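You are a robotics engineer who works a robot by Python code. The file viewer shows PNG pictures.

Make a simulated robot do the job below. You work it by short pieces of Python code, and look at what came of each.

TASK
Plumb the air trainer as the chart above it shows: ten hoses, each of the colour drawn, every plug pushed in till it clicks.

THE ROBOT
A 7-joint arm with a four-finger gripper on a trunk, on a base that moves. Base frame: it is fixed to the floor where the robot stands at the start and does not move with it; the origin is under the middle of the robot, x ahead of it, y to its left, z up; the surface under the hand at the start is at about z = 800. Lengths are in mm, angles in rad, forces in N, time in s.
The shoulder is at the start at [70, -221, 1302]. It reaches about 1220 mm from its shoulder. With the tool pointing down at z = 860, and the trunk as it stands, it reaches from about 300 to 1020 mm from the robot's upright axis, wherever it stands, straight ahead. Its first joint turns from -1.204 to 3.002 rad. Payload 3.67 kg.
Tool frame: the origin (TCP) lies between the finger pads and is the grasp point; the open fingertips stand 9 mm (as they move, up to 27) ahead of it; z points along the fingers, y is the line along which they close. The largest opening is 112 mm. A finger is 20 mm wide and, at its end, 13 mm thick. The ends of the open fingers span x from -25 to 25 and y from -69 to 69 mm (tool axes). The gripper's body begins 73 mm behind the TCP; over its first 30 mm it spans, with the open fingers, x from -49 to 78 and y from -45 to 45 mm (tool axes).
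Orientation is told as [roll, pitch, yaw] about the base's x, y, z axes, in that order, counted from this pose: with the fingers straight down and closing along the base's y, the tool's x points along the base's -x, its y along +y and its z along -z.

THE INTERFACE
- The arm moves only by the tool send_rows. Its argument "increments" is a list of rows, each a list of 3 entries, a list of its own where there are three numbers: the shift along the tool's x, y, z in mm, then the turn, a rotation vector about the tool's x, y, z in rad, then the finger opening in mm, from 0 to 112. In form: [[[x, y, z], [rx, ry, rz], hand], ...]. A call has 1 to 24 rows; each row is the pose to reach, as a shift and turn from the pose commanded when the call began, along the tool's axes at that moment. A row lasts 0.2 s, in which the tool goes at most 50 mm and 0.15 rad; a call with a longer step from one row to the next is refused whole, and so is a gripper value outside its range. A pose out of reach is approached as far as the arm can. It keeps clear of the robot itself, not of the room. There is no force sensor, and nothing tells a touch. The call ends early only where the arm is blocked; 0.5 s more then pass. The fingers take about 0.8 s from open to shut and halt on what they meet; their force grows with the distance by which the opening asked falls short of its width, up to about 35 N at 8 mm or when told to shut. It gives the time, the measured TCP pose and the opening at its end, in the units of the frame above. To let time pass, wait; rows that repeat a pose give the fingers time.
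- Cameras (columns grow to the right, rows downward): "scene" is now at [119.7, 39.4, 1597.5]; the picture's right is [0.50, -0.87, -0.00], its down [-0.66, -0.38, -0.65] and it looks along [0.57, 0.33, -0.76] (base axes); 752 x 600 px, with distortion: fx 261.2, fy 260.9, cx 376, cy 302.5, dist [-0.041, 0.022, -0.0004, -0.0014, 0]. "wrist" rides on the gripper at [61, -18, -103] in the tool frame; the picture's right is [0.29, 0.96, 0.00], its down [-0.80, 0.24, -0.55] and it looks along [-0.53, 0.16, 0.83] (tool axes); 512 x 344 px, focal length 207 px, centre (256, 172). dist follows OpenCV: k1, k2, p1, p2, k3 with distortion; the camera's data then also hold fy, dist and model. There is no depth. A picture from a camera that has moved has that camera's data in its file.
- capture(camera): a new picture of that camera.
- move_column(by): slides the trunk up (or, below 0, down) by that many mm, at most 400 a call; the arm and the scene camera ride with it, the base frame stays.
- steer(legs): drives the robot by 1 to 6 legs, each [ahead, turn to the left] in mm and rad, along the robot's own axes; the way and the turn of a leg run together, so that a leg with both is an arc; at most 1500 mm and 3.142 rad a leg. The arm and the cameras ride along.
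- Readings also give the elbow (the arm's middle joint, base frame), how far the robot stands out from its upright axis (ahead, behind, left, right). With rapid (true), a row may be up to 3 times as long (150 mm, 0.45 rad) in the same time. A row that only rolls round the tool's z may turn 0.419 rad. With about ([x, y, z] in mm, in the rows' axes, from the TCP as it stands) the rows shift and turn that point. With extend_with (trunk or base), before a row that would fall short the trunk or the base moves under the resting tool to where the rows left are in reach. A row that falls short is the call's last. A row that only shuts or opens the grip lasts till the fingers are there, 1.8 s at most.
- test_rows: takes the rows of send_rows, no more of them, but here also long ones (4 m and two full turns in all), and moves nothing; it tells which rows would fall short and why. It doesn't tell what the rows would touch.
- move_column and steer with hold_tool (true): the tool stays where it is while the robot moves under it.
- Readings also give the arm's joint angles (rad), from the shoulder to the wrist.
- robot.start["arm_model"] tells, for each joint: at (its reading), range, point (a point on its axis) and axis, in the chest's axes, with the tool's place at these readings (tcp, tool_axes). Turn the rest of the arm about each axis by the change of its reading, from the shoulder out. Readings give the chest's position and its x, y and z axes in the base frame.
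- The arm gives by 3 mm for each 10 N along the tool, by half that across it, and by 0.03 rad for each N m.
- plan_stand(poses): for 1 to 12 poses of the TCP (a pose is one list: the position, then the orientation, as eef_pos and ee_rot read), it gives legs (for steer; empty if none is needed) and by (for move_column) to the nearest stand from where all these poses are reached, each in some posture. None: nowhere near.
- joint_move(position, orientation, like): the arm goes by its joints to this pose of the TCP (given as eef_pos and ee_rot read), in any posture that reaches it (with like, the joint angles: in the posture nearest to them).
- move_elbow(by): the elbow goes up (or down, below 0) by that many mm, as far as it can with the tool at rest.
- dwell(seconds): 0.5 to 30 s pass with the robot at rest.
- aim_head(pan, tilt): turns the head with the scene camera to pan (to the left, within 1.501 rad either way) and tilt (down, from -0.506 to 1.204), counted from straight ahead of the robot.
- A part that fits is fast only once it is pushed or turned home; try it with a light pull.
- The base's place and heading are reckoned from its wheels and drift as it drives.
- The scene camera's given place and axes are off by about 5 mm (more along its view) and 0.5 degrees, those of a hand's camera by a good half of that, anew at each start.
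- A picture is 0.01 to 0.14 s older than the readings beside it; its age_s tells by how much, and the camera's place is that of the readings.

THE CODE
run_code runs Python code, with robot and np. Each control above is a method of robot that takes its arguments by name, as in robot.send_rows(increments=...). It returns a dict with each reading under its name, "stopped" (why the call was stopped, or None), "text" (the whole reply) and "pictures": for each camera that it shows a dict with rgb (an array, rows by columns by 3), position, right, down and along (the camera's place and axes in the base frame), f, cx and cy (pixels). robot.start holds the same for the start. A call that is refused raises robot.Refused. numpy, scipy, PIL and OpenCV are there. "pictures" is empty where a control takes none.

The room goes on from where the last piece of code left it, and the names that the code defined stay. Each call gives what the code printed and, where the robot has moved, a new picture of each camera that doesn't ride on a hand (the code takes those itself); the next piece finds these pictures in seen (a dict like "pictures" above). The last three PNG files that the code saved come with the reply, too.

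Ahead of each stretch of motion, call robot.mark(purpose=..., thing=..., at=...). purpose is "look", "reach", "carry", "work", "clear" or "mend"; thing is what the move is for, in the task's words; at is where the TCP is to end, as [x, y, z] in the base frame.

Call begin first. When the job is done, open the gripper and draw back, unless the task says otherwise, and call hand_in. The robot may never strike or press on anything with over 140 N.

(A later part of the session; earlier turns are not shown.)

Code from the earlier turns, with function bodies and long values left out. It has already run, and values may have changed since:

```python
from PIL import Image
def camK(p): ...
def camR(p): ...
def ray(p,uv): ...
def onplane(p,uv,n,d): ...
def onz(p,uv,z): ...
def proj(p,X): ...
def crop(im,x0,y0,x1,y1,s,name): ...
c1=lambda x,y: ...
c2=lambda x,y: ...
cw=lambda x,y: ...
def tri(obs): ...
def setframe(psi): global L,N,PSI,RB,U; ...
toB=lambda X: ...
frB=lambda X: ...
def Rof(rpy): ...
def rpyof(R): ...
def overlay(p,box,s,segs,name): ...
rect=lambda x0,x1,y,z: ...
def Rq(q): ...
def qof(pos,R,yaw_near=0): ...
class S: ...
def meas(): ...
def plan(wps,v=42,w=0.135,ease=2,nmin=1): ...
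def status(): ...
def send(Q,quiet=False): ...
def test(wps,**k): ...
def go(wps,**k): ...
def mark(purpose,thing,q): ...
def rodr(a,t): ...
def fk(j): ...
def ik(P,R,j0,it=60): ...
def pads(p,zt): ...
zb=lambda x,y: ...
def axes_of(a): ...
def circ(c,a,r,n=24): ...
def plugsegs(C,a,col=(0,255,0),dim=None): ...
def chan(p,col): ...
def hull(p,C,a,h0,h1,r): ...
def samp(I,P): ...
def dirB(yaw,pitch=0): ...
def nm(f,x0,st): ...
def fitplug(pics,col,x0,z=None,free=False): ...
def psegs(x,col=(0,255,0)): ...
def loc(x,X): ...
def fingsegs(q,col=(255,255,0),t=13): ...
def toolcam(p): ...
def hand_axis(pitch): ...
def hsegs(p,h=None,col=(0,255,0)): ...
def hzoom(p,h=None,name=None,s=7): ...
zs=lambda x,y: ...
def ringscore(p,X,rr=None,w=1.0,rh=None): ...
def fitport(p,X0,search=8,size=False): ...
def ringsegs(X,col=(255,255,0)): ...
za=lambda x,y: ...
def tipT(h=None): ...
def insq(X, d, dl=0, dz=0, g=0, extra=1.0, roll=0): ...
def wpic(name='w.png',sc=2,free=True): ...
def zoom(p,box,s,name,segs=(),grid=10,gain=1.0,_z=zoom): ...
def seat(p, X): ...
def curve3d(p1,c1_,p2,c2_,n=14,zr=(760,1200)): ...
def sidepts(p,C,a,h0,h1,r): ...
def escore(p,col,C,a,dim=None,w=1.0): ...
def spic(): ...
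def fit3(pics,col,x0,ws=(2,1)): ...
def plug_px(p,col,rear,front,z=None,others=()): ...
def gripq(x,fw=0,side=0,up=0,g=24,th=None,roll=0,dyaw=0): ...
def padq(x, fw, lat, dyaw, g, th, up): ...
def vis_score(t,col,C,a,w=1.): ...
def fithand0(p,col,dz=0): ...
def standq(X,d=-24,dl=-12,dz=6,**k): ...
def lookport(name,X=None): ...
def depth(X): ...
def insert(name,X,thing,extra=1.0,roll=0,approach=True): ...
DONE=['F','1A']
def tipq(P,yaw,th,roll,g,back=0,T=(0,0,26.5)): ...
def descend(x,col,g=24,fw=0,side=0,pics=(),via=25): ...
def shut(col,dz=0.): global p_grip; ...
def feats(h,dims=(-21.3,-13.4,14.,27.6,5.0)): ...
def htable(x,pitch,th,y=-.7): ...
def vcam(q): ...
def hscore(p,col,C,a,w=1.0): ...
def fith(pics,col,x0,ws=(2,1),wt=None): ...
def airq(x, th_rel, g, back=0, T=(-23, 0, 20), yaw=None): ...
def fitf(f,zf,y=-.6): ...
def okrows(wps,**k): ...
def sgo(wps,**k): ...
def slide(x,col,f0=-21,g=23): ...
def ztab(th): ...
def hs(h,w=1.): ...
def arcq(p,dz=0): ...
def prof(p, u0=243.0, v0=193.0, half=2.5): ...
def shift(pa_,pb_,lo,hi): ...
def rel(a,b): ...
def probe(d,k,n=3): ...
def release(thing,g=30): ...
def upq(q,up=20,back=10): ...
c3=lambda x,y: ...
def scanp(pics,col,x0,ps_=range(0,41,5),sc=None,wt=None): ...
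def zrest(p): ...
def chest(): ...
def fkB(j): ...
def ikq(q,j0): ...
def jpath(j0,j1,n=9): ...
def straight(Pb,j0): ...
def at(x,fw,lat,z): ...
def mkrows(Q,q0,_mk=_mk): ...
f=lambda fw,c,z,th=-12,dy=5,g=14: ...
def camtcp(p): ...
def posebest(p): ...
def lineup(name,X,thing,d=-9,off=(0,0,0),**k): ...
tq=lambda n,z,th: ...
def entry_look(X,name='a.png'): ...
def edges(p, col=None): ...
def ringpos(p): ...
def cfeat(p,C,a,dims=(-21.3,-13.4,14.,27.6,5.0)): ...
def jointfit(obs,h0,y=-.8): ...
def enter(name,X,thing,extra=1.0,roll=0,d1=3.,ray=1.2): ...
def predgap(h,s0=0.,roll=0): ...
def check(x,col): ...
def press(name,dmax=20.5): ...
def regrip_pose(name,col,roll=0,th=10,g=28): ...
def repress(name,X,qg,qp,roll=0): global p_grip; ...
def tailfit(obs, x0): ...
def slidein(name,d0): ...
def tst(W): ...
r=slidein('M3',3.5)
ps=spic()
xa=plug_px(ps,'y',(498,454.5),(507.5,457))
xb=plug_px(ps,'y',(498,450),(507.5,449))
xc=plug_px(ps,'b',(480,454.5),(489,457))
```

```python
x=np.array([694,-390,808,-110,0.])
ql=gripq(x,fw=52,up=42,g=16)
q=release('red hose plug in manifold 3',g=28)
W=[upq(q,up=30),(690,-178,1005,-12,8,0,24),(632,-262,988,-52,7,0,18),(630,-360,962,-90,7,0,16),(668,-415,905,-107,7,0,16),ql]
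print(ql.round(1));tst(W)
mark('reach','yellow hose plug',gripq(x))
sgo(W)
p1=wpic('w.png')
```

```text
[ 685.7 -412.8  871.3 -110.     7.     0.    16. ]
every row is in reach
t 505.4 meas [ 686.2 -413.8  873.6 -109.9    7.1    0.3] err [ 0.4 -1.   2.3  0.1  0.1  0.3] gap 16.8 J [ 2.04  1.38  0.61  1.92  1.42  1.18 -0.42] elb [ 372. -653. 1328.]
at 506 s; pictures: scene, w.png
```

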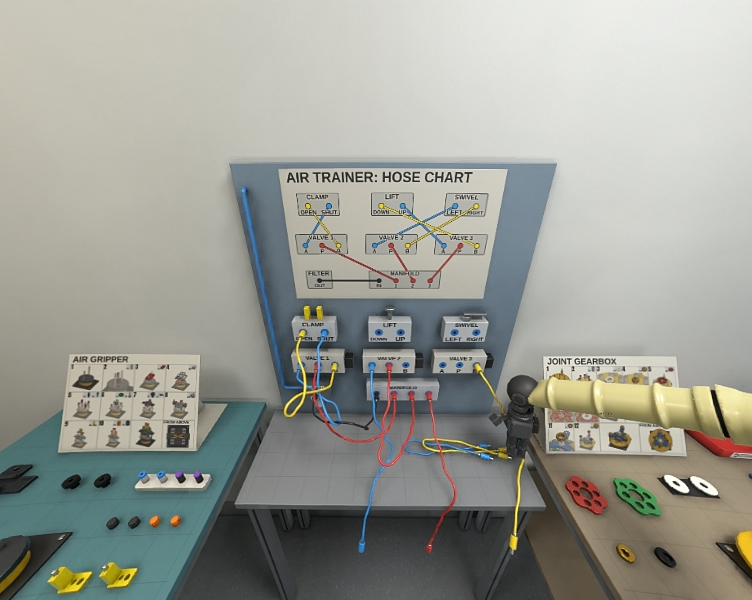

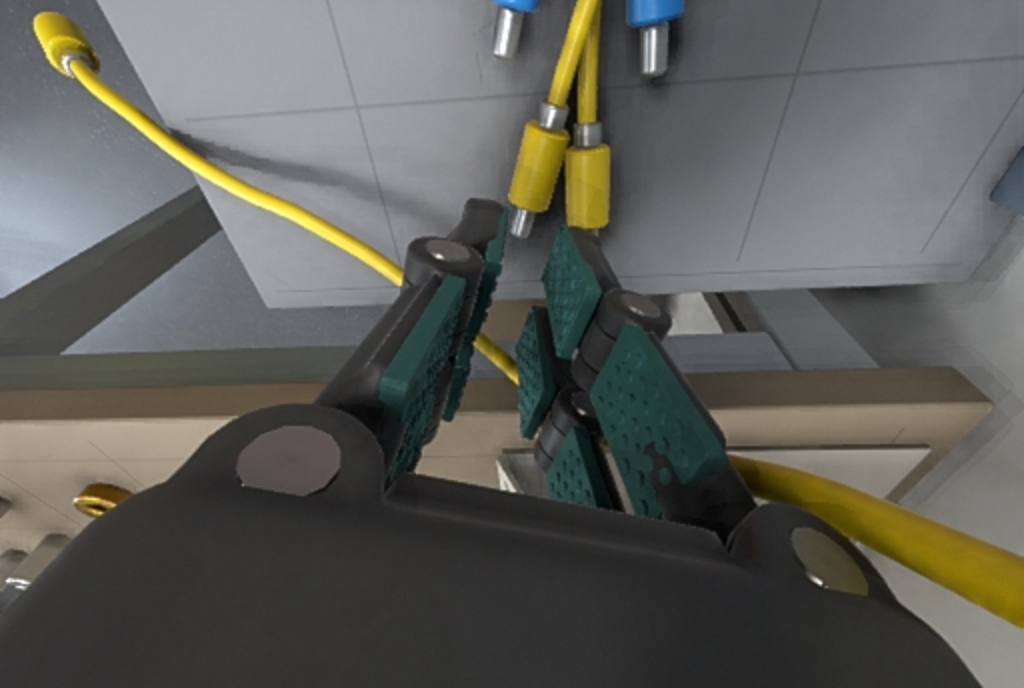

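```python
xa=plug_px(p1,'y',cw(546,130),cw(527,203));xb=plug_px(p1,'y',cw(588,150),cw(587,220))
xa2=scanp([p1],'y',xa,ps_=(-10,-5,0,5,10))
for uv in[(508,45),(654,65),(515,5),(655,15),(575,40),(590,40)]: print(uv,loc(xa,onz(p1,cw(*uv),806)).round(1))
print('other',loc(xa,frB(xb[:3])).round(1),'its tip',loc(xa,frB(xb[:3])+29*dirB(xb[3])).round(1))
print('edge',toB(onz(p1,cw(600,297),800)).round(0),toB(onz(p1,cw(268,305),800)).round(0))
qa=gripq(xa,fw=67,up=1,g=16)
zoom(p1,(225,0,335,150),7,'a.png',psegs(xa)+psegs(xb)+fingsegs(qa),gain=1.2);
```

```text
plug [ 694.8 -387.3  808.  -107.3    0. ] score 52.5
plug [ 713.  -394.5  808.   -86.3    0. ] score 49.4
[ 694.6 -386.9  810.2 -106.4  -10. ] 44.6
[ 694.6 -387.3  809.1 -107.    -5. ] 45.6
[ 694.5 -387.8  808.  -107.2    0. ] 47.2
[ 694.6 -387.5  809.1 -107.6    5. ] 47.5
[ 694.5 -387.4  810.2 -108.    10. ] 48.7
(508, 45) [-32.4 -19.2  -2. ]
(654, 65) [-38.7  27.7  -2. ]
(515, 5) [-42.4 -19.4  -2. ]
(655, 15) [-50.3  22.3  -2. ]
(575, 40) [-38.7   0.9  -2. ]
(590, 40) [-39.8   5.5  -2. ]
other [ 1.5 19.6  0. ] its tip [28.6 30.   0. ]
edge [ 723. -452.  800.] [ 558. -450.  800.]
at 506 s; pictures: a.png
```

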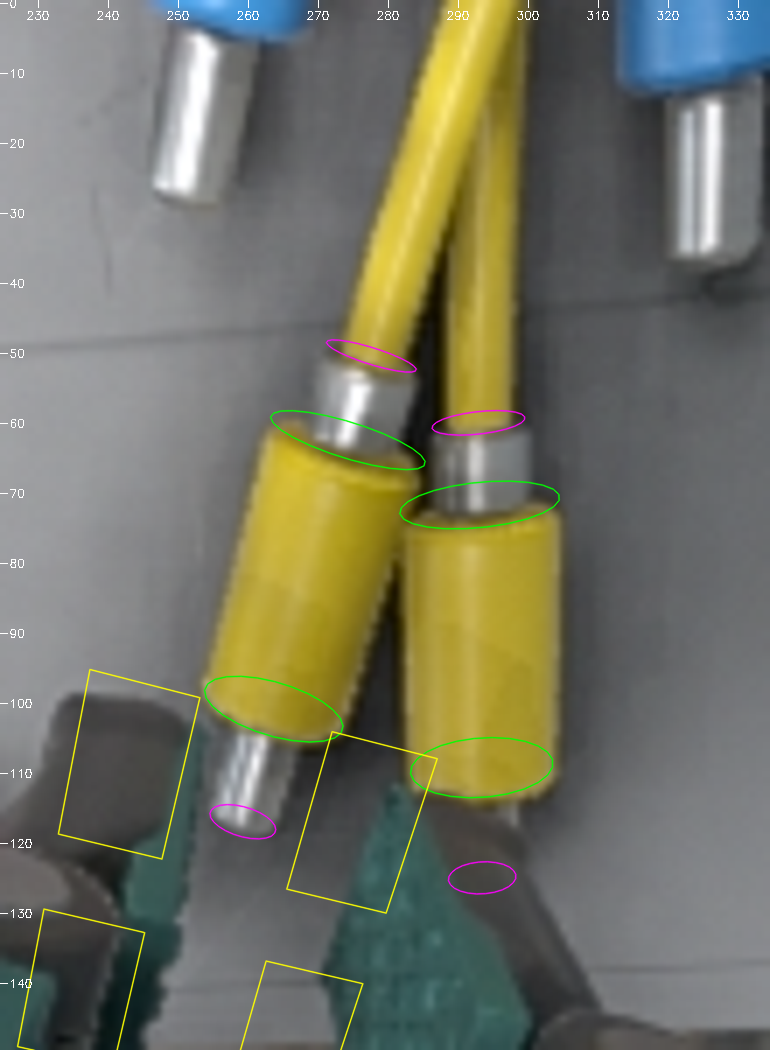

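```python
ps=spic()
zoom(ps,(465,355,555,560),5,'s.png',gain=1.3)
for uv in[(120,108),(200,165),(290,212),(360,252),(400,278),(485,345),(515,375),(740,475),(850,512),(1000,575)]:
    u=cw(*uv);v=ray(p1,u);out=[]
    for d in(40,60,80,100,130,160,190,220,250,280): 
        P=p1['position']+v*d;out.append(tuple(proj(ps,P).round(0).astype(int).tolist())+tuple(toB(P).round(0).astype(int).tolist()))
    print(uv,out[:5] if uv[0]>700 else out[4:])
zoom(p1,(190,120,400,270),5,'a.png',gain=1.3);
```

```text
(120, 108) [(504, 470, 607, -352, 872), (507, 482, 587, -355, 849), (509, 494, 567, -358, 827), (512, 506, 547, -361, 805), (515, 519, 527, -364, 783), (517, 532, 507, -367, 761)]
(200, 165) [(507, 468, 615, -365, 868), (511, 479, 596, -371, 845), (514, 491, 578, -377, 822), (517, 502, 560, -383, 799), (520, 514, 541, -389, 776), (524, 526, 523, -395, 753)]
(290, 212) [(510, 464, 628, -379, 863), (513, 474, 613, -389, 838), (517, 485, 598, -398, 814), (521, 495, 583, -407, 790), (524, 505, 568, -417, 766), (528, 516, 553, -426, 742)]
(360, 252) [(512, 460, 643, -393, 861), (516, 469, 631, -405, 836), (520, 478, 619, -417, 811), (524, 487, 608, -430, 787), (528, 496, 596, -442, 762), (532, 505, 584, -455, 738)]
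(400, 278) [(513, 457, 653, -401, 861), (517, 465, 643, -416, 837), (522, 473, 634, -430, 812), (526, 481, 624, -445, 788), (530, 489, 615, -459, 763), (534, 497, 605, -474, 739)]
(485, 345) [(517, 448, 677, -422, 869), (522, 454, 673, -441, 846), (526, 459, 669, -460, 824), (531, 465, 665, -479, 801), (536, 471, 661, -499, 778), (540, 476, 657, -518, 756)]
(515, 375) [(518, 444, 686, -429, 875), (523, 449, 684, -450, 853), (528, 454, 682, -471, 832), (533, 458, 681, -492, 811), (538, 463, 679, -513, 789), (543, 468, 677, -534, 768)]
(740, 475) [(501, 422, 710, -369, 948), (504, 422, 718, -385, 938), (508, 422, 726, -400, 928), (510, 422, 734, -416, 919), (515, 422, 746, -439, 904)]
(850, 512) [(500, 419, 716, -368, 952), (503, 418, 727, -383, 944), (506, 417, 738, -398, 936), (508, 416, 748, -413, 928), (512, 414, 765, -435, 917)]
(1000, 575) [(500, 417, 720, -366, 957), (502, 415, 734, -380, 951), (504, 413, 747, -394, 946), (506, 410, 761, -408, 941), (509, 407, 781, -429, 932)]
at 506 s; pictures: s.png, a.png
```

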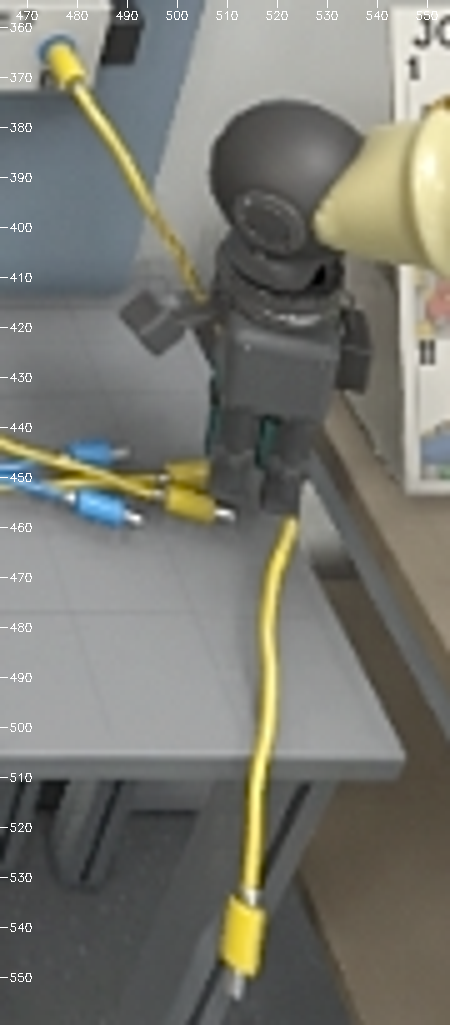

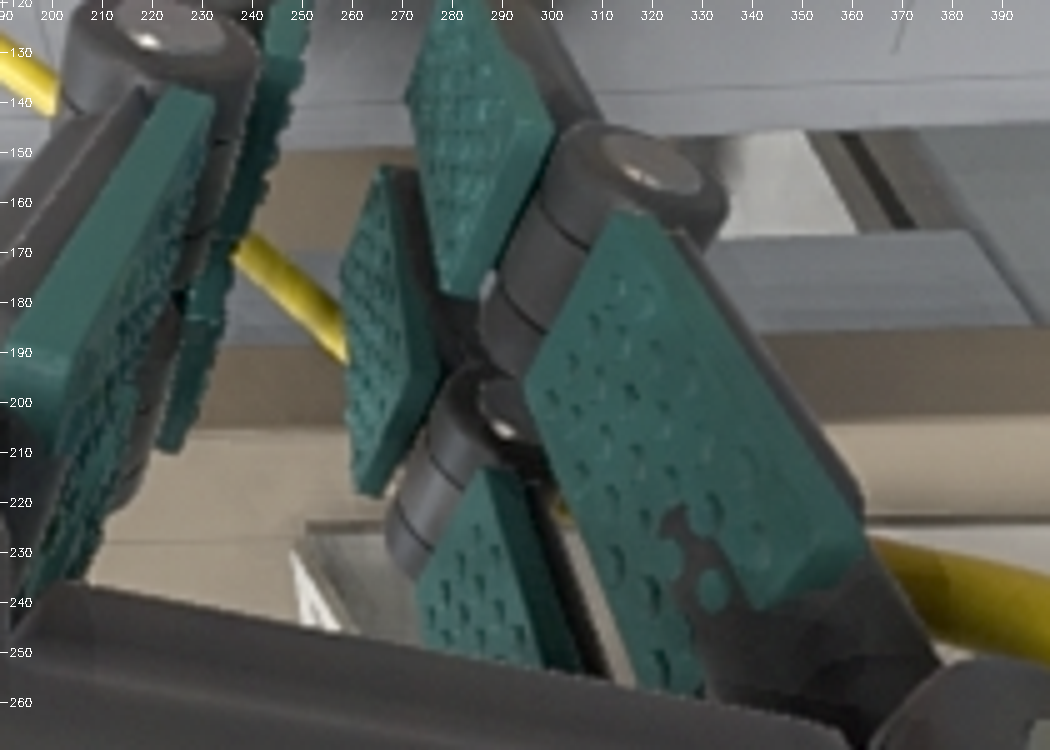

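```python
qa=gripq(xa,fw=73,up=1.5,g=16)
sgo([gripq(xa,fw=56,up=28,g=16),gripq(xa,fw=68,up=17,g=16),gripq(xa,fw=73,up=9,g=16),qa],v=16)
p2=wpic('w.png');xa2=fitplug([p2],'y',xa[[0,1,3]]);print(p2['q'].round(1))
```

```text
t 507.3 meas [ 685.1 -429.2  837.3 -107.3    7.3    0.8] err [3.8 1.2 6.5 0.  0.3 0.8] gap 16.4 J [ 1.99  1.36  0.58  1.88  1.38  1.09 -0.46] elb [ 376. -649. 1324.] 
plug [ 693.7 -387.9  808.  -107.     0. ] score 44.8
[ 683.  -429.5  834.  -107.3    7.2    0.4]
at 508 s; pictures: scene, w.png
```

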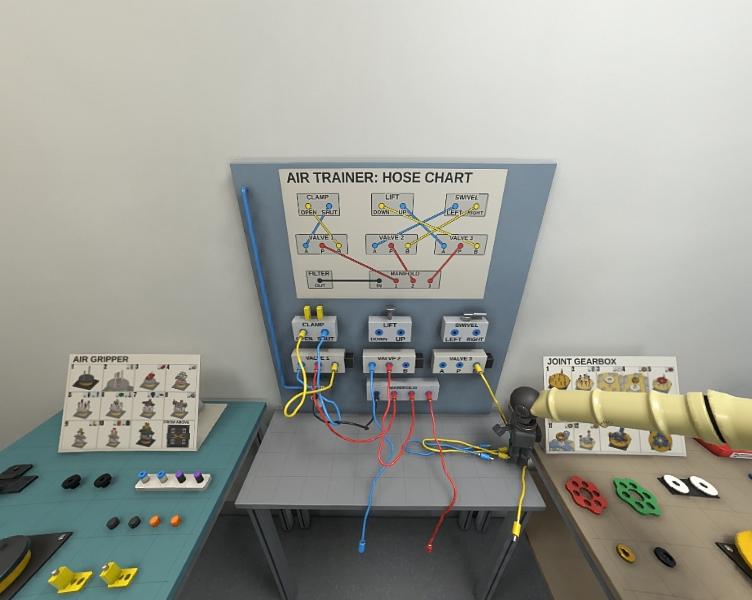

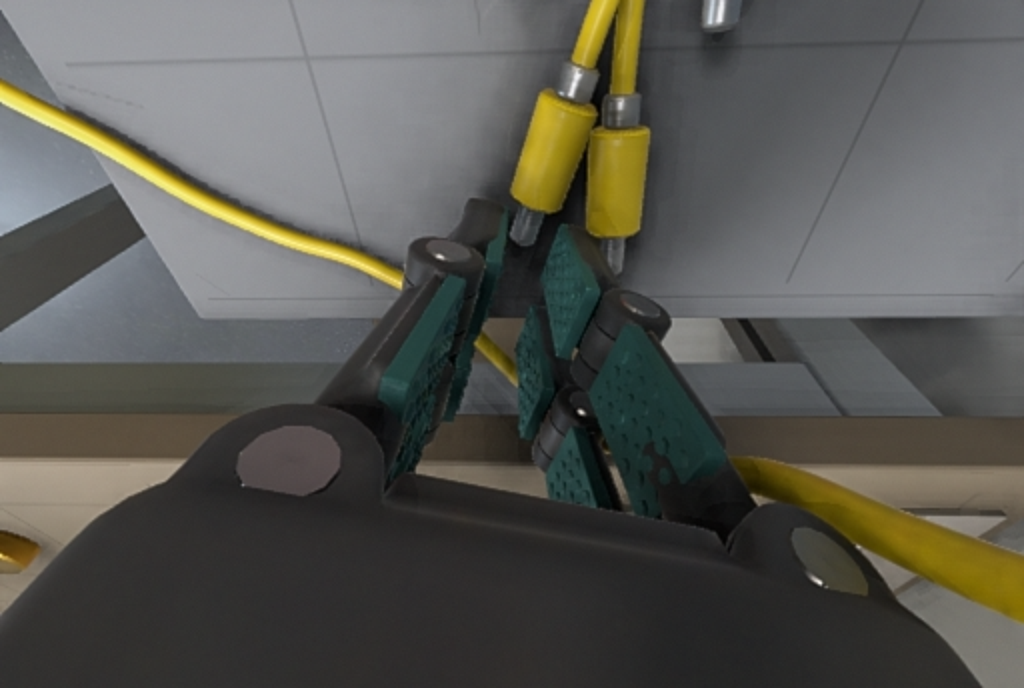

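```python
ps=spic()
zoom(ps,(465,355,555,560),5,'s.png',gain=1.5)
pw=wpic(None);print((meas()-S.q).round(1), camtcp(pw).round(1))
zoom(pw,(215,130,345,260),8,'a.png',gain=1.8);
for l in S.log[-4:]: print(l[0].round(1),(l[1]-l[0]).round(1),l[2],l[3])
```

```text
[3.8 1.2 6.5 0.  0.3 0.8] [ 684.  -427.9  837.5]
[ 779.5 -154.2  970.8    0.3    8.     0. ] [1.7 0.9 0.5 0.1 0.1 0.1] 15.7 500.3
[ 781.2 -153.5  971.5    0.3    8.     0. ] [ 1.4  2.7  0.9  0.2 -0.1  0.1] 27.4 501.2
[ 685.7 -412.8  871.3 -110.     7.     0. ] [ 0.4 -1.   2.3  0.1  0.1  0.3] 16.8 505.4
[ 681.3 -430.5  830.8 -107.3    7.     0. ] [3.8 1.2 6.5 0.  0.3 0.8] 16.4 507.3
at 508 s; pictures: s.png, a.png
```

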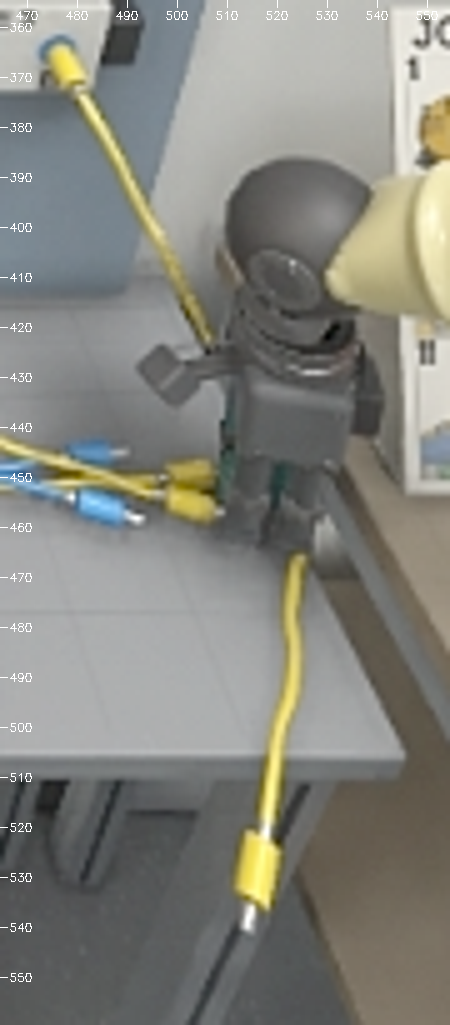

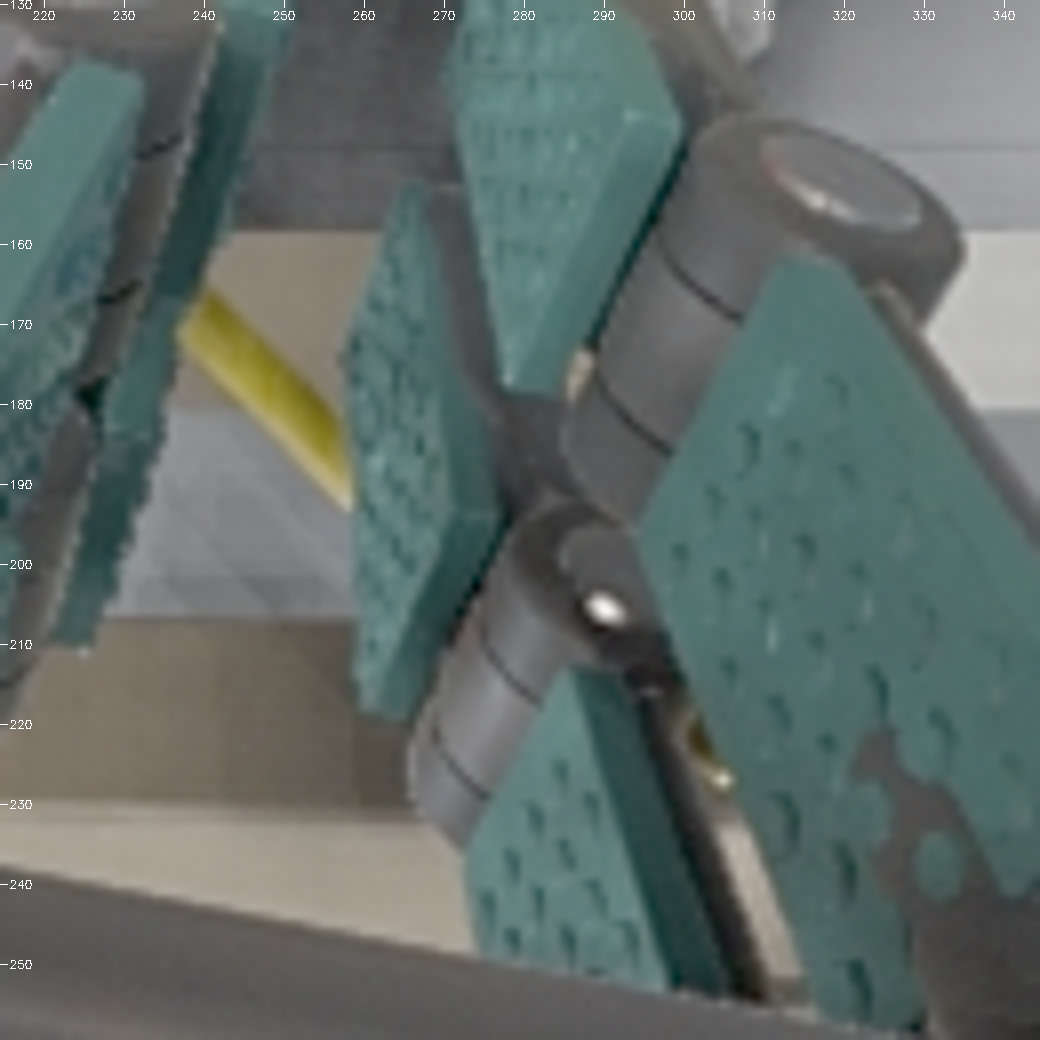

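```python
print(S.r['text'])
qm=np.r_[meas(),16.4]
pw2=wpic(None,free=False)
xb2=fitplug([pw2],'y',xb[[0,1,3]]);xa3=fitplug([pw2],'y',xa[[0,1,3]])
print(pw2['R'].T@(frB(xb2[:3])+29*dirB(xb2[3])-pw2['tcp']),pw2['R'].T@(frB(xb2[:3])+15*dirB(xb2[3])-pw2['tcp']))
zoom(pw2,(215,40,345,170),8,'a.png',fingsegs(np.r_[pw2['q'],16.4]),gain=1.6);
print([ (j['range']) for j in robot.start['arm_model']['joints']] if 'joints' in robot.start['arm_model'] else robot.start['arm_model'])
```

```text
time: 507.3
eef_pos: [777.3, -222.4, 837.3]
ee_rot: [0.014, -0.127, -1.593]
finger_gap: 16.4
joint angles: [1.986, 1.361, 0.578, 1.881, 1.382, 1.094, -0.459]
elbow: [541.5, -518.8, 1324.2]
joints allow a turn about the tool's z of: [3.491, -2.443]
trunk travel left (down, up): [-749.0, 91.0]
robot x, y, heading: [0.1, -2.0, 0.538]
stands out: [631.0, 280.0, 300.0, 812.0]
chest position: [-0.5, -0.4, 1300.8]
chest axes: [[0.8586, 0.5127, 0.0001], [-0.5127, 0.8586, -0.0003], [-0.0002, 0.0002, 1.0]]
head pan, tilt: [-0.25, 0.45]
plug [ 714.6 -395.4  808.   -85.7    0. ] score 41.7
plug [ 695.7 -388.3  808.  -107.4    0. ] score 50.6
[17.276 28.865 27.778] [30.186 23.731 26.053]
{'at': [2.37033, 0.09704, 0.26756, 2.06717, -0.67335, -0.41539, 0.75887], 'range': [[-1.15192, 2.96706], [-0.40143, 2.56563], [-2.56563, 2.56563], [0.03491, 2.51327], [-2.86234, 2.86234], [-2.00713, 2.00713], [-3.00197, 3.00197]], 'point': [[69.8, -135.8, 0.1], [69.8, -221.1, 0.2], [178.0, -236.2, 111.5], [456.4, -261.8, 347.4], [536.1, -217.8, 218.5], [631.9, -127.3, -80.1], [632.0, -127.3, -135.1]], 'axis': [[0.0, -1.0, 0.0003], [0.7172, -0.0002, -0.6969], [0.6936, -0.0968, 0.7138], [-0.1244, 0.96, 0.251], [0.2935, 0.2773, -0.9149], [0.6883, -0.7254, 0.001], [0.0009, -0.0005, -1.0]], 'slides': [False, False, False, False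, False, False, False], 'tcp': [632.1, -127.4, -301.6], 'tool_axes': [[-1.0, -0.0002, -0.0009], [-0.0002, 1.0, -0.0005], [0.0009, -0.0005, -1.0]]}
at 508 s; pictures: a.png
```

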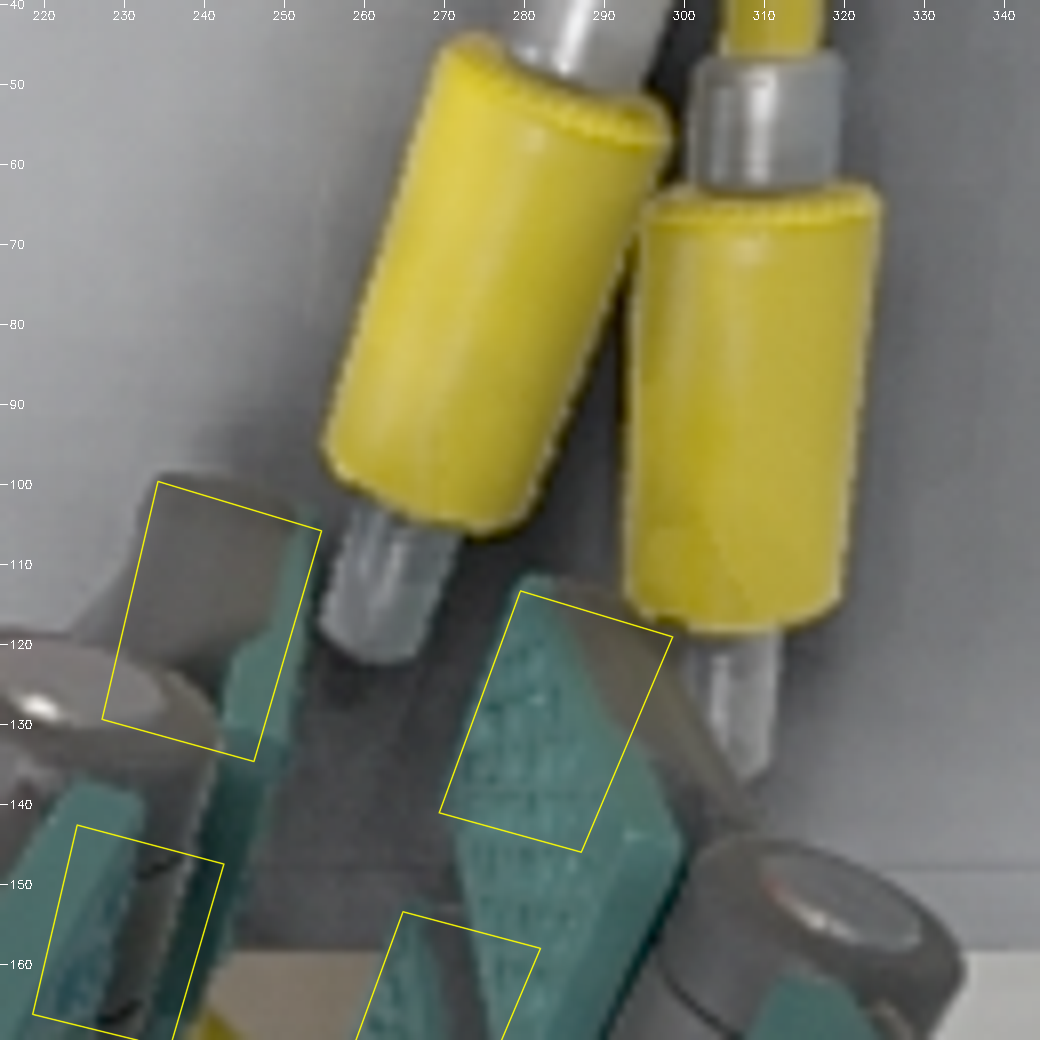

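```python
send([gripq(xa,fw=73,up=1.5,g=42)]);print((meas()-S.q).round(1))
p2=wpic('w.png',free=False)
```

```text
t 508.6 meas [ 682.  -430.7  832.9 -107.2    7.2    0.2] err [ 0.7 -0.3  2.1  0.   0.2  0.2] gap 42.1 J [ 1.98  1.36  0.58  1.88  1.39  1.09 -0.47] elb [ 380. -650. 1325.] 
[ 0.7 -0.3  2.1  0.   0.2  0.2]
at 509 s; pictures: scene, w.png
```

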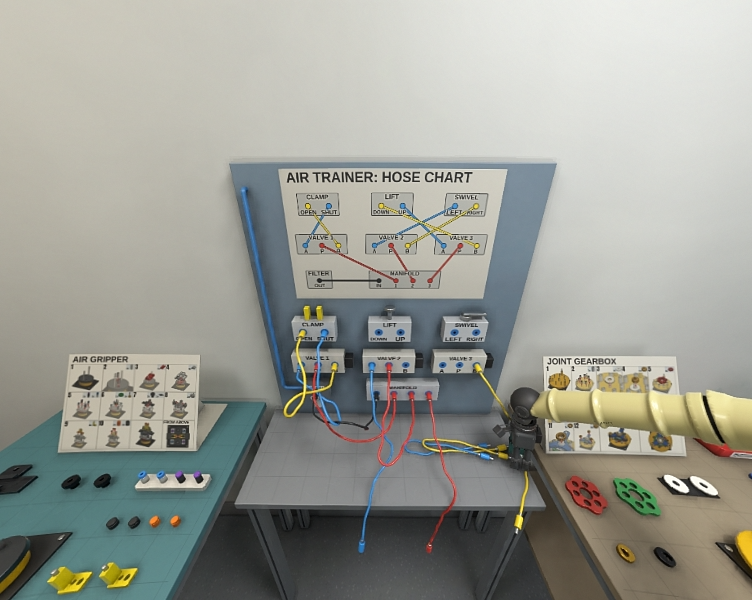

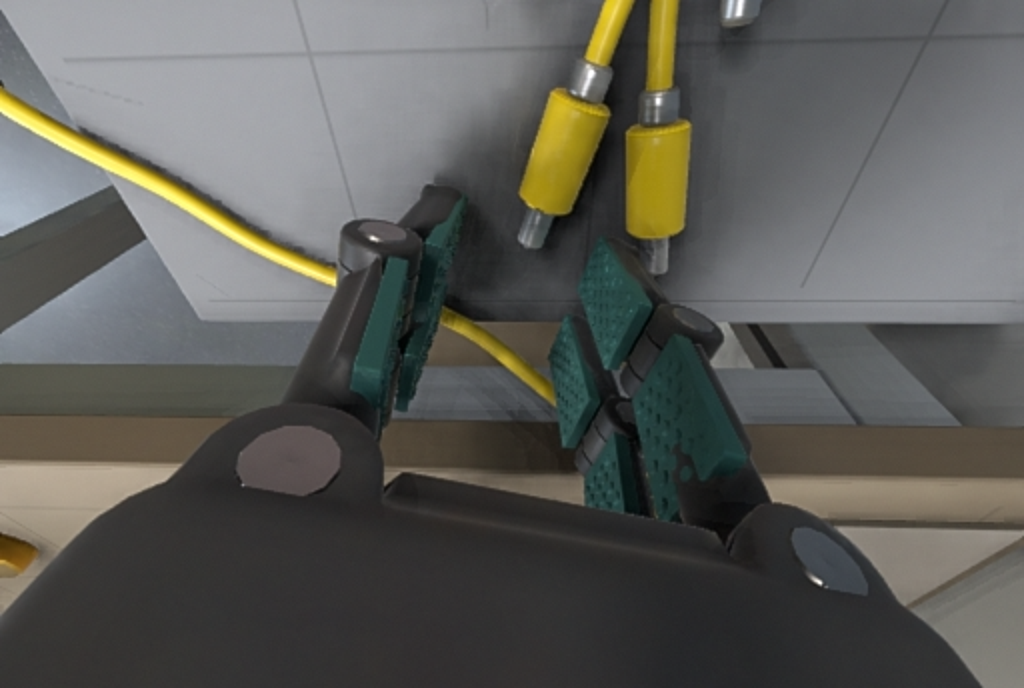

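```python
xa=fitplug([p2],'y',xa[[0,1,3]])
send([gripq(xa,fw=73,up=1.5,g=22)],quiet=True)
go([gripq(xa,fw=30,up=1,g=22),gripq(xa,fw=0,up=0,g=22)],v=18)
x2,t=check(xa,'y')
```

```text
plug [ 695.9 -388.9  808.  -107.9    0. ] score 56.2
t 511.1 meas [ 704.4 -364.1  831.3 -108.     7.2    0. ] err [-0.  -1.7  2.  -0.1  0.2  0. ] gap 19.9 J [ 1.92  1.21  0.6   1.87  1.45  1.04 -0.35] elb [ 441. -610. 1342.] 
plug [ 699.3 -395.2  808.   -96.2    0. ] score 9.2
in tool [-28.2   5.1  26.8] dyaw 11.8
at 511 s; pictures: scene, w.png, a.png
```

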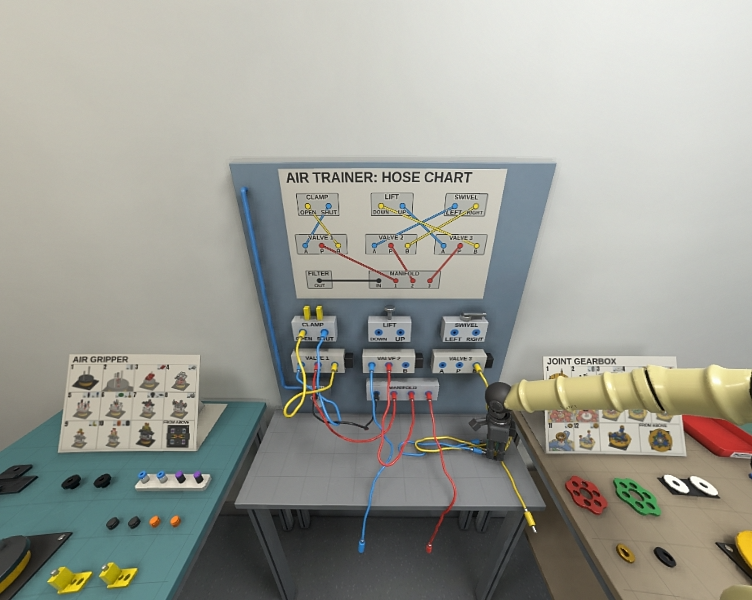

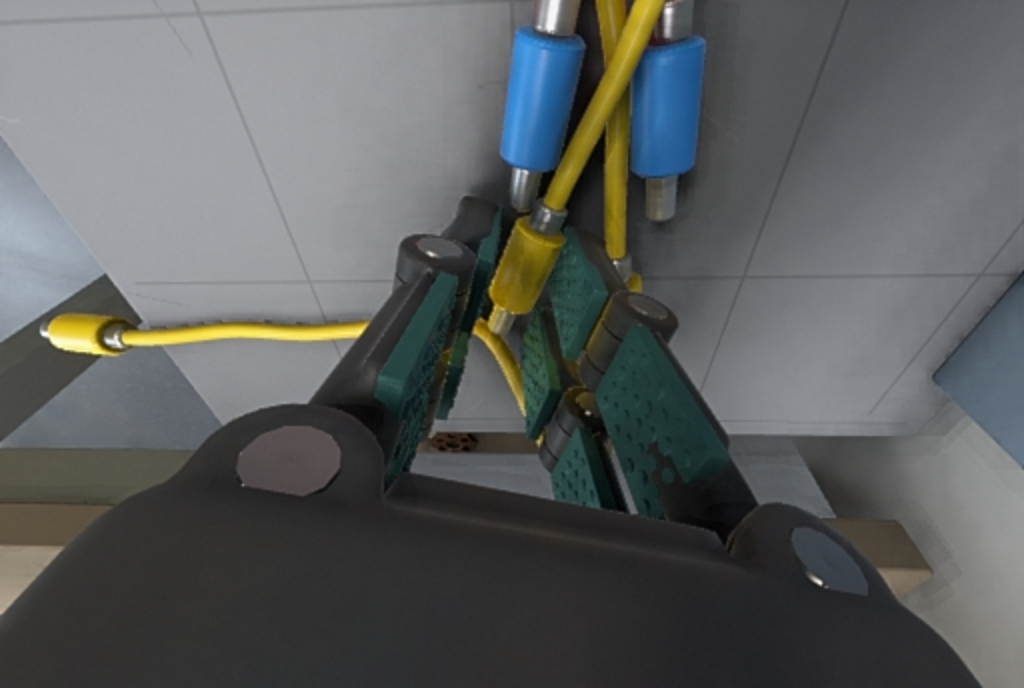

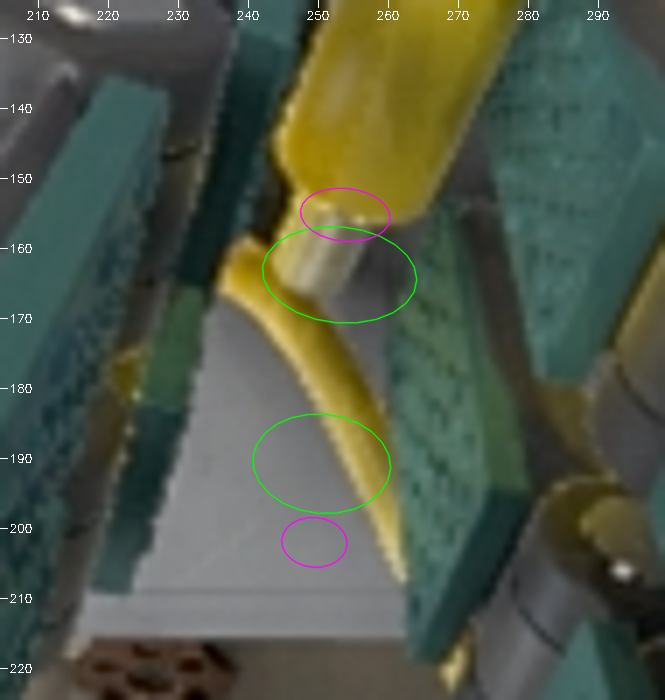

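```python
pc=S.pics[-1]
xn=plug_px(pc,'y',cw(540,232),cw(513,300));xn2=scanp([pc],'y',xn,ps_=(-15,-10,-5,0,5))
print(pc['R'].T@(frB(xn[:3])-pc['tcp']))
q=np.r_[S.q,23]+[0,0,8,0,0,0,0]
mark('mend','valve 3 B strand under a fingertip',q)
send([q+[0,0,-3,0,0,0,0],q]);p2=wpic('w.png')
```

```text
plug [ 707.6 -355.3  808.  -112.2    0. ] score 40.7
[ 707.  -355.   811.2 -109.5  -15. ] 37.8
[ 707.2 -355.3  810.2 -110.3  -10. ] 37.7
[ 707.2 -355.6  809.1 -111.2   -5. ] 37.2
[ 707.2 -356.1  808.  -112.4    0. ] 36.9
[ 707.5 -355.   809.1 -113.2    5. ] 35.7
[12.033  0.779 21.786]
t 512.0 meas [ 705.6 -361.9  837.6 -108.     7.    -0.2] err [ 1.2  0.6  0.3 -0.1 -0.  -0.2] gap 23.0 J [ 1.93  1.21  0.6   1.87  1.45  1.05 -0.35] elb [ 439. -607. 1343.]
at 512 s; pictures: scene, w.png
```

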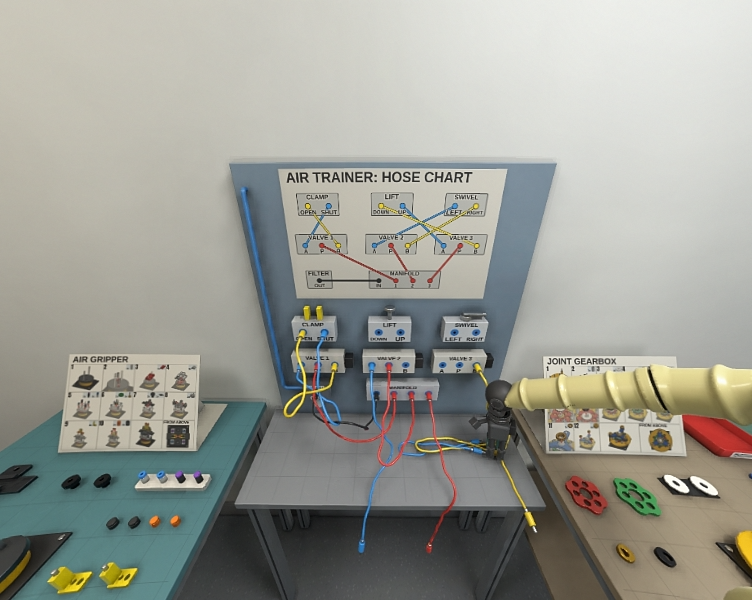

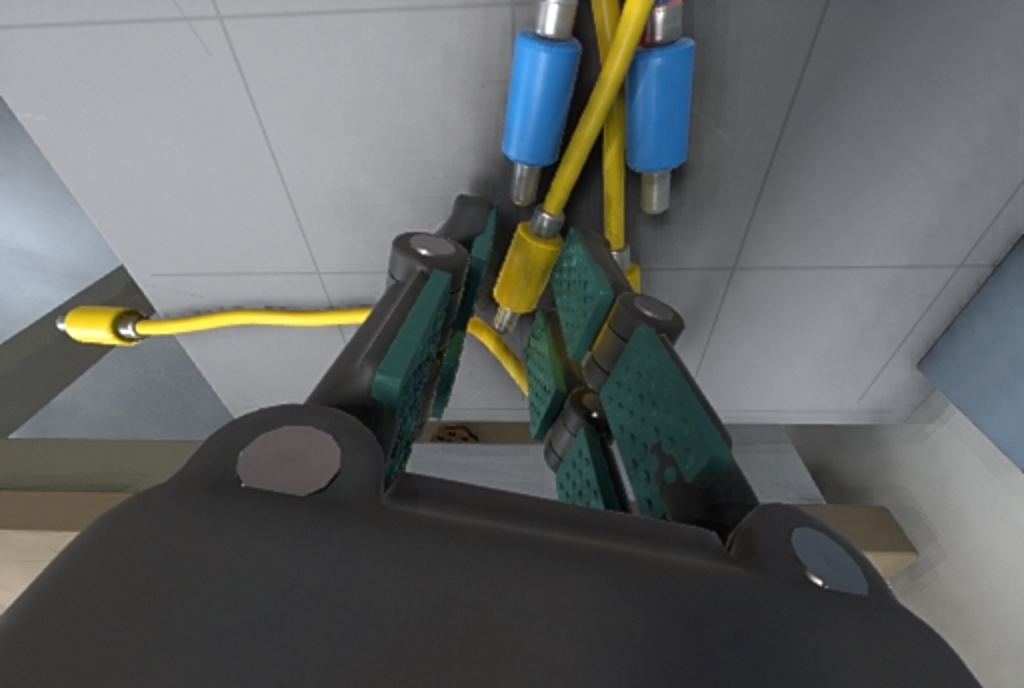

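```python
xn=fitplug([p2],'y',xn[[0,1,3]])
for nm_,uv in dict(bn_tip=(523,200),bn_c=(542,100),bf_tip=(654,208),yf_fer=(620,258),hose=(635,20),strand=(480,325),strand2=(360,316)).items(): print(nm_,toB(onz(p2,cw(*uv),806)).round(0))
xt=np.array([676,-392,808,-122,0.])
qg=gripq(xn,fw=37,up=2.5,g=23,dyaw=2)
mark('mend','yellow hose plug out of the crowd',gripq(xt,fw=37,up=2.5))
send([qg,np.r_[qg[:6],12]],quiet=True);print(S.r['finger_gap'],(meas()-S.q).round(1))
p3=wpic('w.png',free=False)
```

```text
plug [ 709.2 -357.8  808.  -110.8    0. ] score 46.2
bn_tip [ 708. -336.  806.]
bn_c [ 713. -309.  806.]
bf_tip [ 748. -339.  806.]
yf_fer [ 740. -356.  806.]
hose [ 735. -293.  806.]
strand [ 691. -385.  806.]
strand2 [ 645. -381.  806.]
15.6 [-0.2  0.1  2.1 -0.2  0.2  0.1]
at 513 s; pictures: scene, w.png
```

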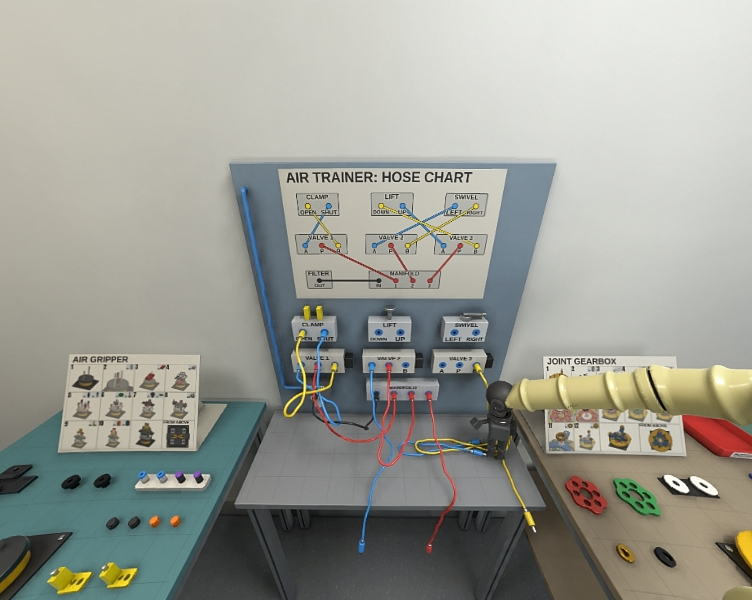

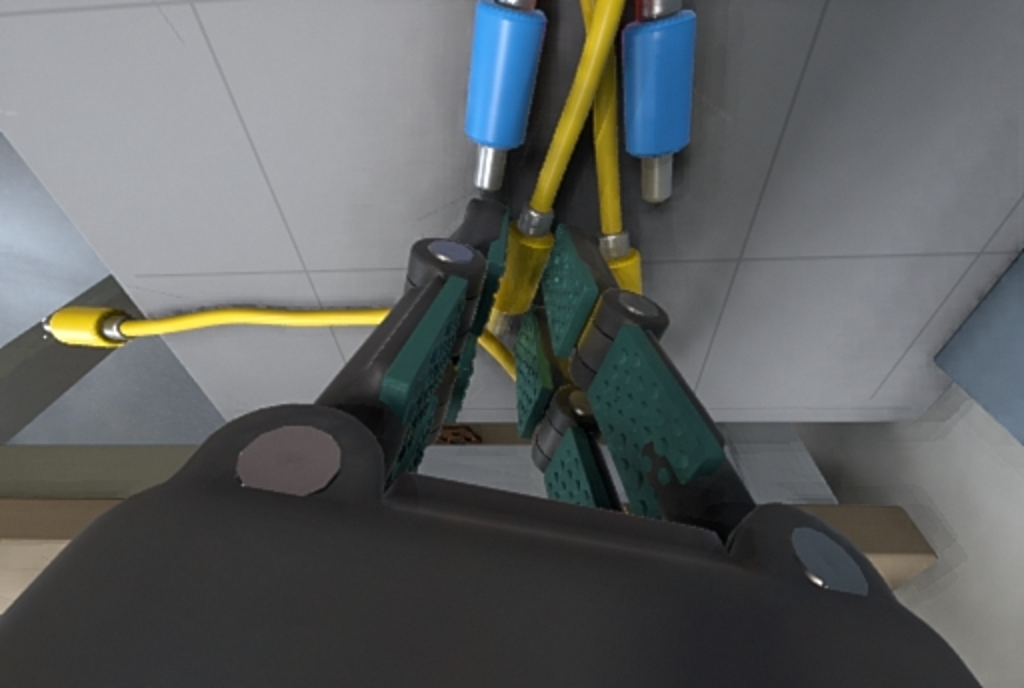

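```python
xt=np.array([677,-394,808,-120,0.])
q1=gripq(xt,fw=37,up=4.5,g=12)
go([(S.q[0]*.6+q1[0]*.4+3,S.q[1]*.45+q1[1]*.55,q1[2]+1.5,-113,7,0,12),q1],v=18)
send([np.r_[S.q,25]]);p3=wpic('w.png')
```

```text
t 514.5 meas [ 672.5 -401.6  834.  -119.8    7.     0.1] err [ 0.1  0.3  0.2  0.2 -0.   0.1] gap 15.6 J [ 1.98  1.33  0.57  1.91  1.42  1.09 -0.21] elb [ 394. -642. 1328.] 
t 515.2 meas [ 672.1 -401.8  835.4 -119.8    7.1    0.1] err [-0.2  0.2  1.6  0.2  0.1  0.1] gap 25.1 J [ 1.98  1.32  0.57  1.91  1.42  1.09 -0.2 ] elb [ 393. -644. 1329.]
at 515 s; pictures: scene, w.png
```

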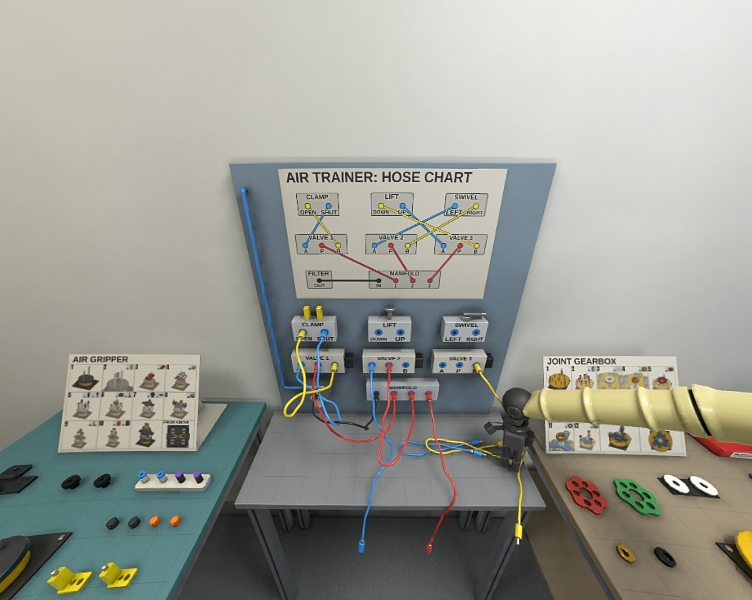

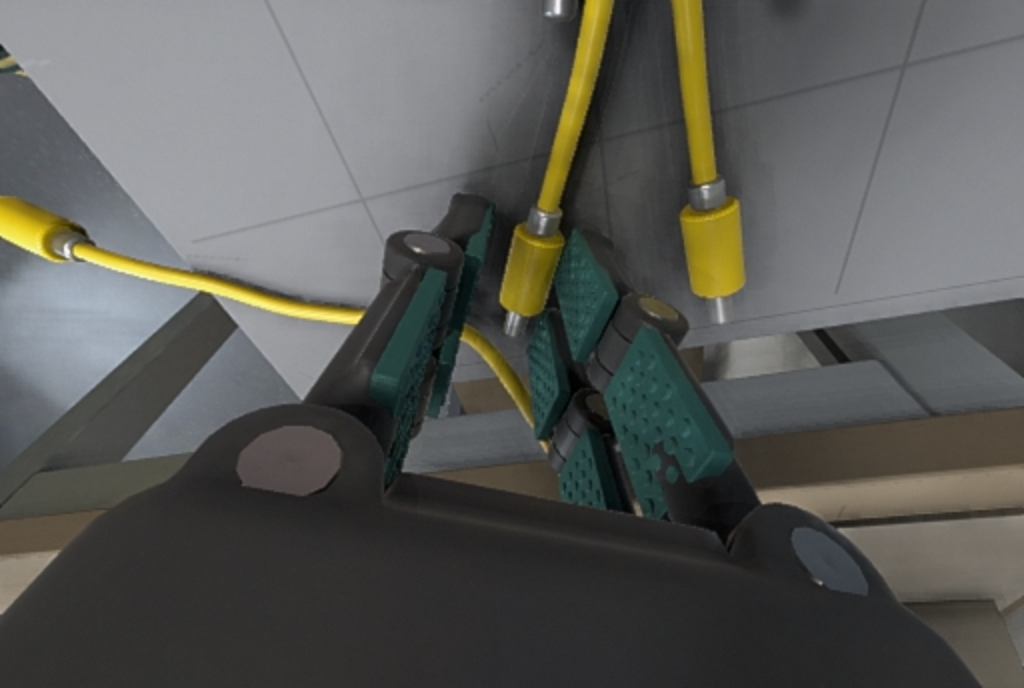

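```python
xn=plug_px(p3,'y',cw(541,240),cw(521,305))
mark('reach','yellow hose plug',gripq(xn))
go([gripq(xn,fw=36,up=13,g=25),gripq(xn,fw=20,up=17,g=25),gripq(xn,fw=0,up=13,g=25)],v=16)
p4=wpic('w.png');xn=fitplug([p4],'y',xn[[0,1,3]])
```

```text
plug [ 678.9 -397.3  808.  -115.5    0. ] score 39.6
t 516.8 meas [ 691.5 -372.1  841.7 -115.4    6.9    0.2] err [ 0.7  0.2 -0.6  0.1 -0.1  0.2] gap 25.1 J [ 1.95  1.26  0.61  1.9   1.44  1.08 -0.24] elb [ 422. -623. 1339.] 
plug [ 679.  -396.3  808.  -115.1    0. ] score 39.1
at 517 s; pictures: scene, w.png
```

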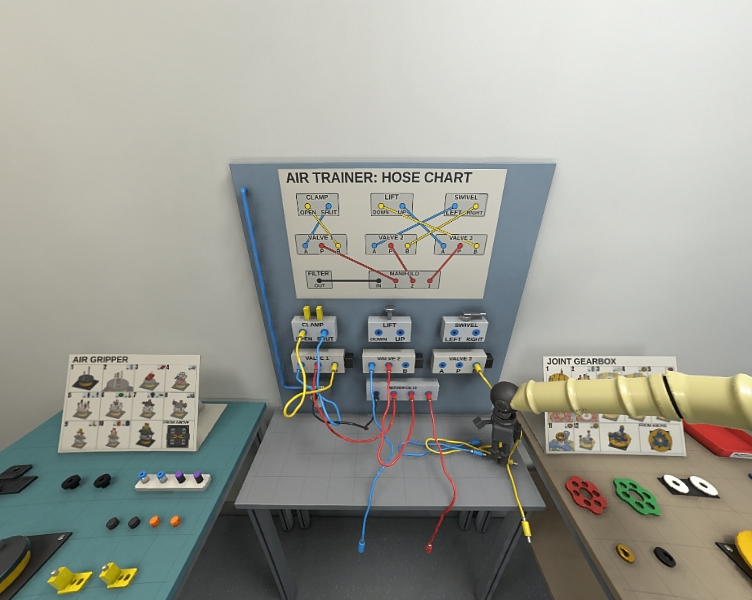

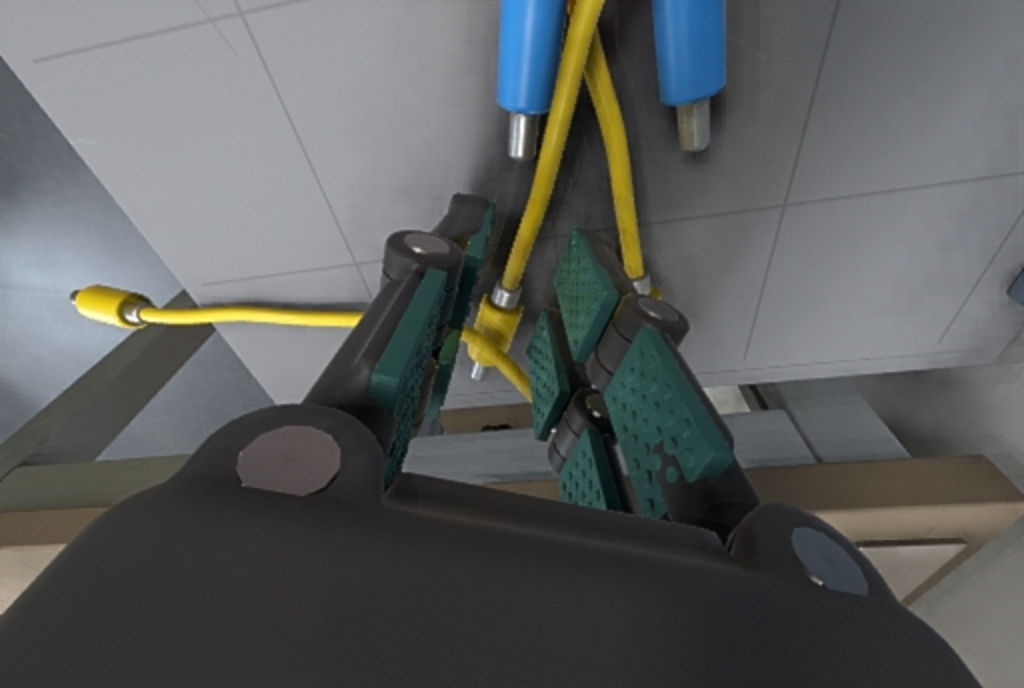

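```python
mark('mend','yellow hose plug, away from the valve 3 B strand',(655,-365,960))
go([gripq(xn,fw=18,up=17,g=25),gripq(xn,fw=39,up=13,g=25),gripq(xn,fw=39,up=4,g=25)],v=16)
p4=wpic('w.png',free=False);xm=fitplug([p4],'y',xn[[0,1,3]]);print(p4['R'].T@(frB(xm[:3])-p4['tcp']))
```

```text
t 518.3 meas [ 672.4 -408.5  835.  -115.3    7.     0.2] err [-1.9 -2.   1.7 -0.2 -0.   0.2] gap 25.1 J [ 1.97  1.34  0.58  1.91  1.41  1.09 -0.29] elb [ 386. -649. 1327.] 
plug [ 678.  -396.9  808.  -115.1    0. ] score 38.2
[15.23   0.014 25.437]
at 518 s; pictures: scene, w.png
```

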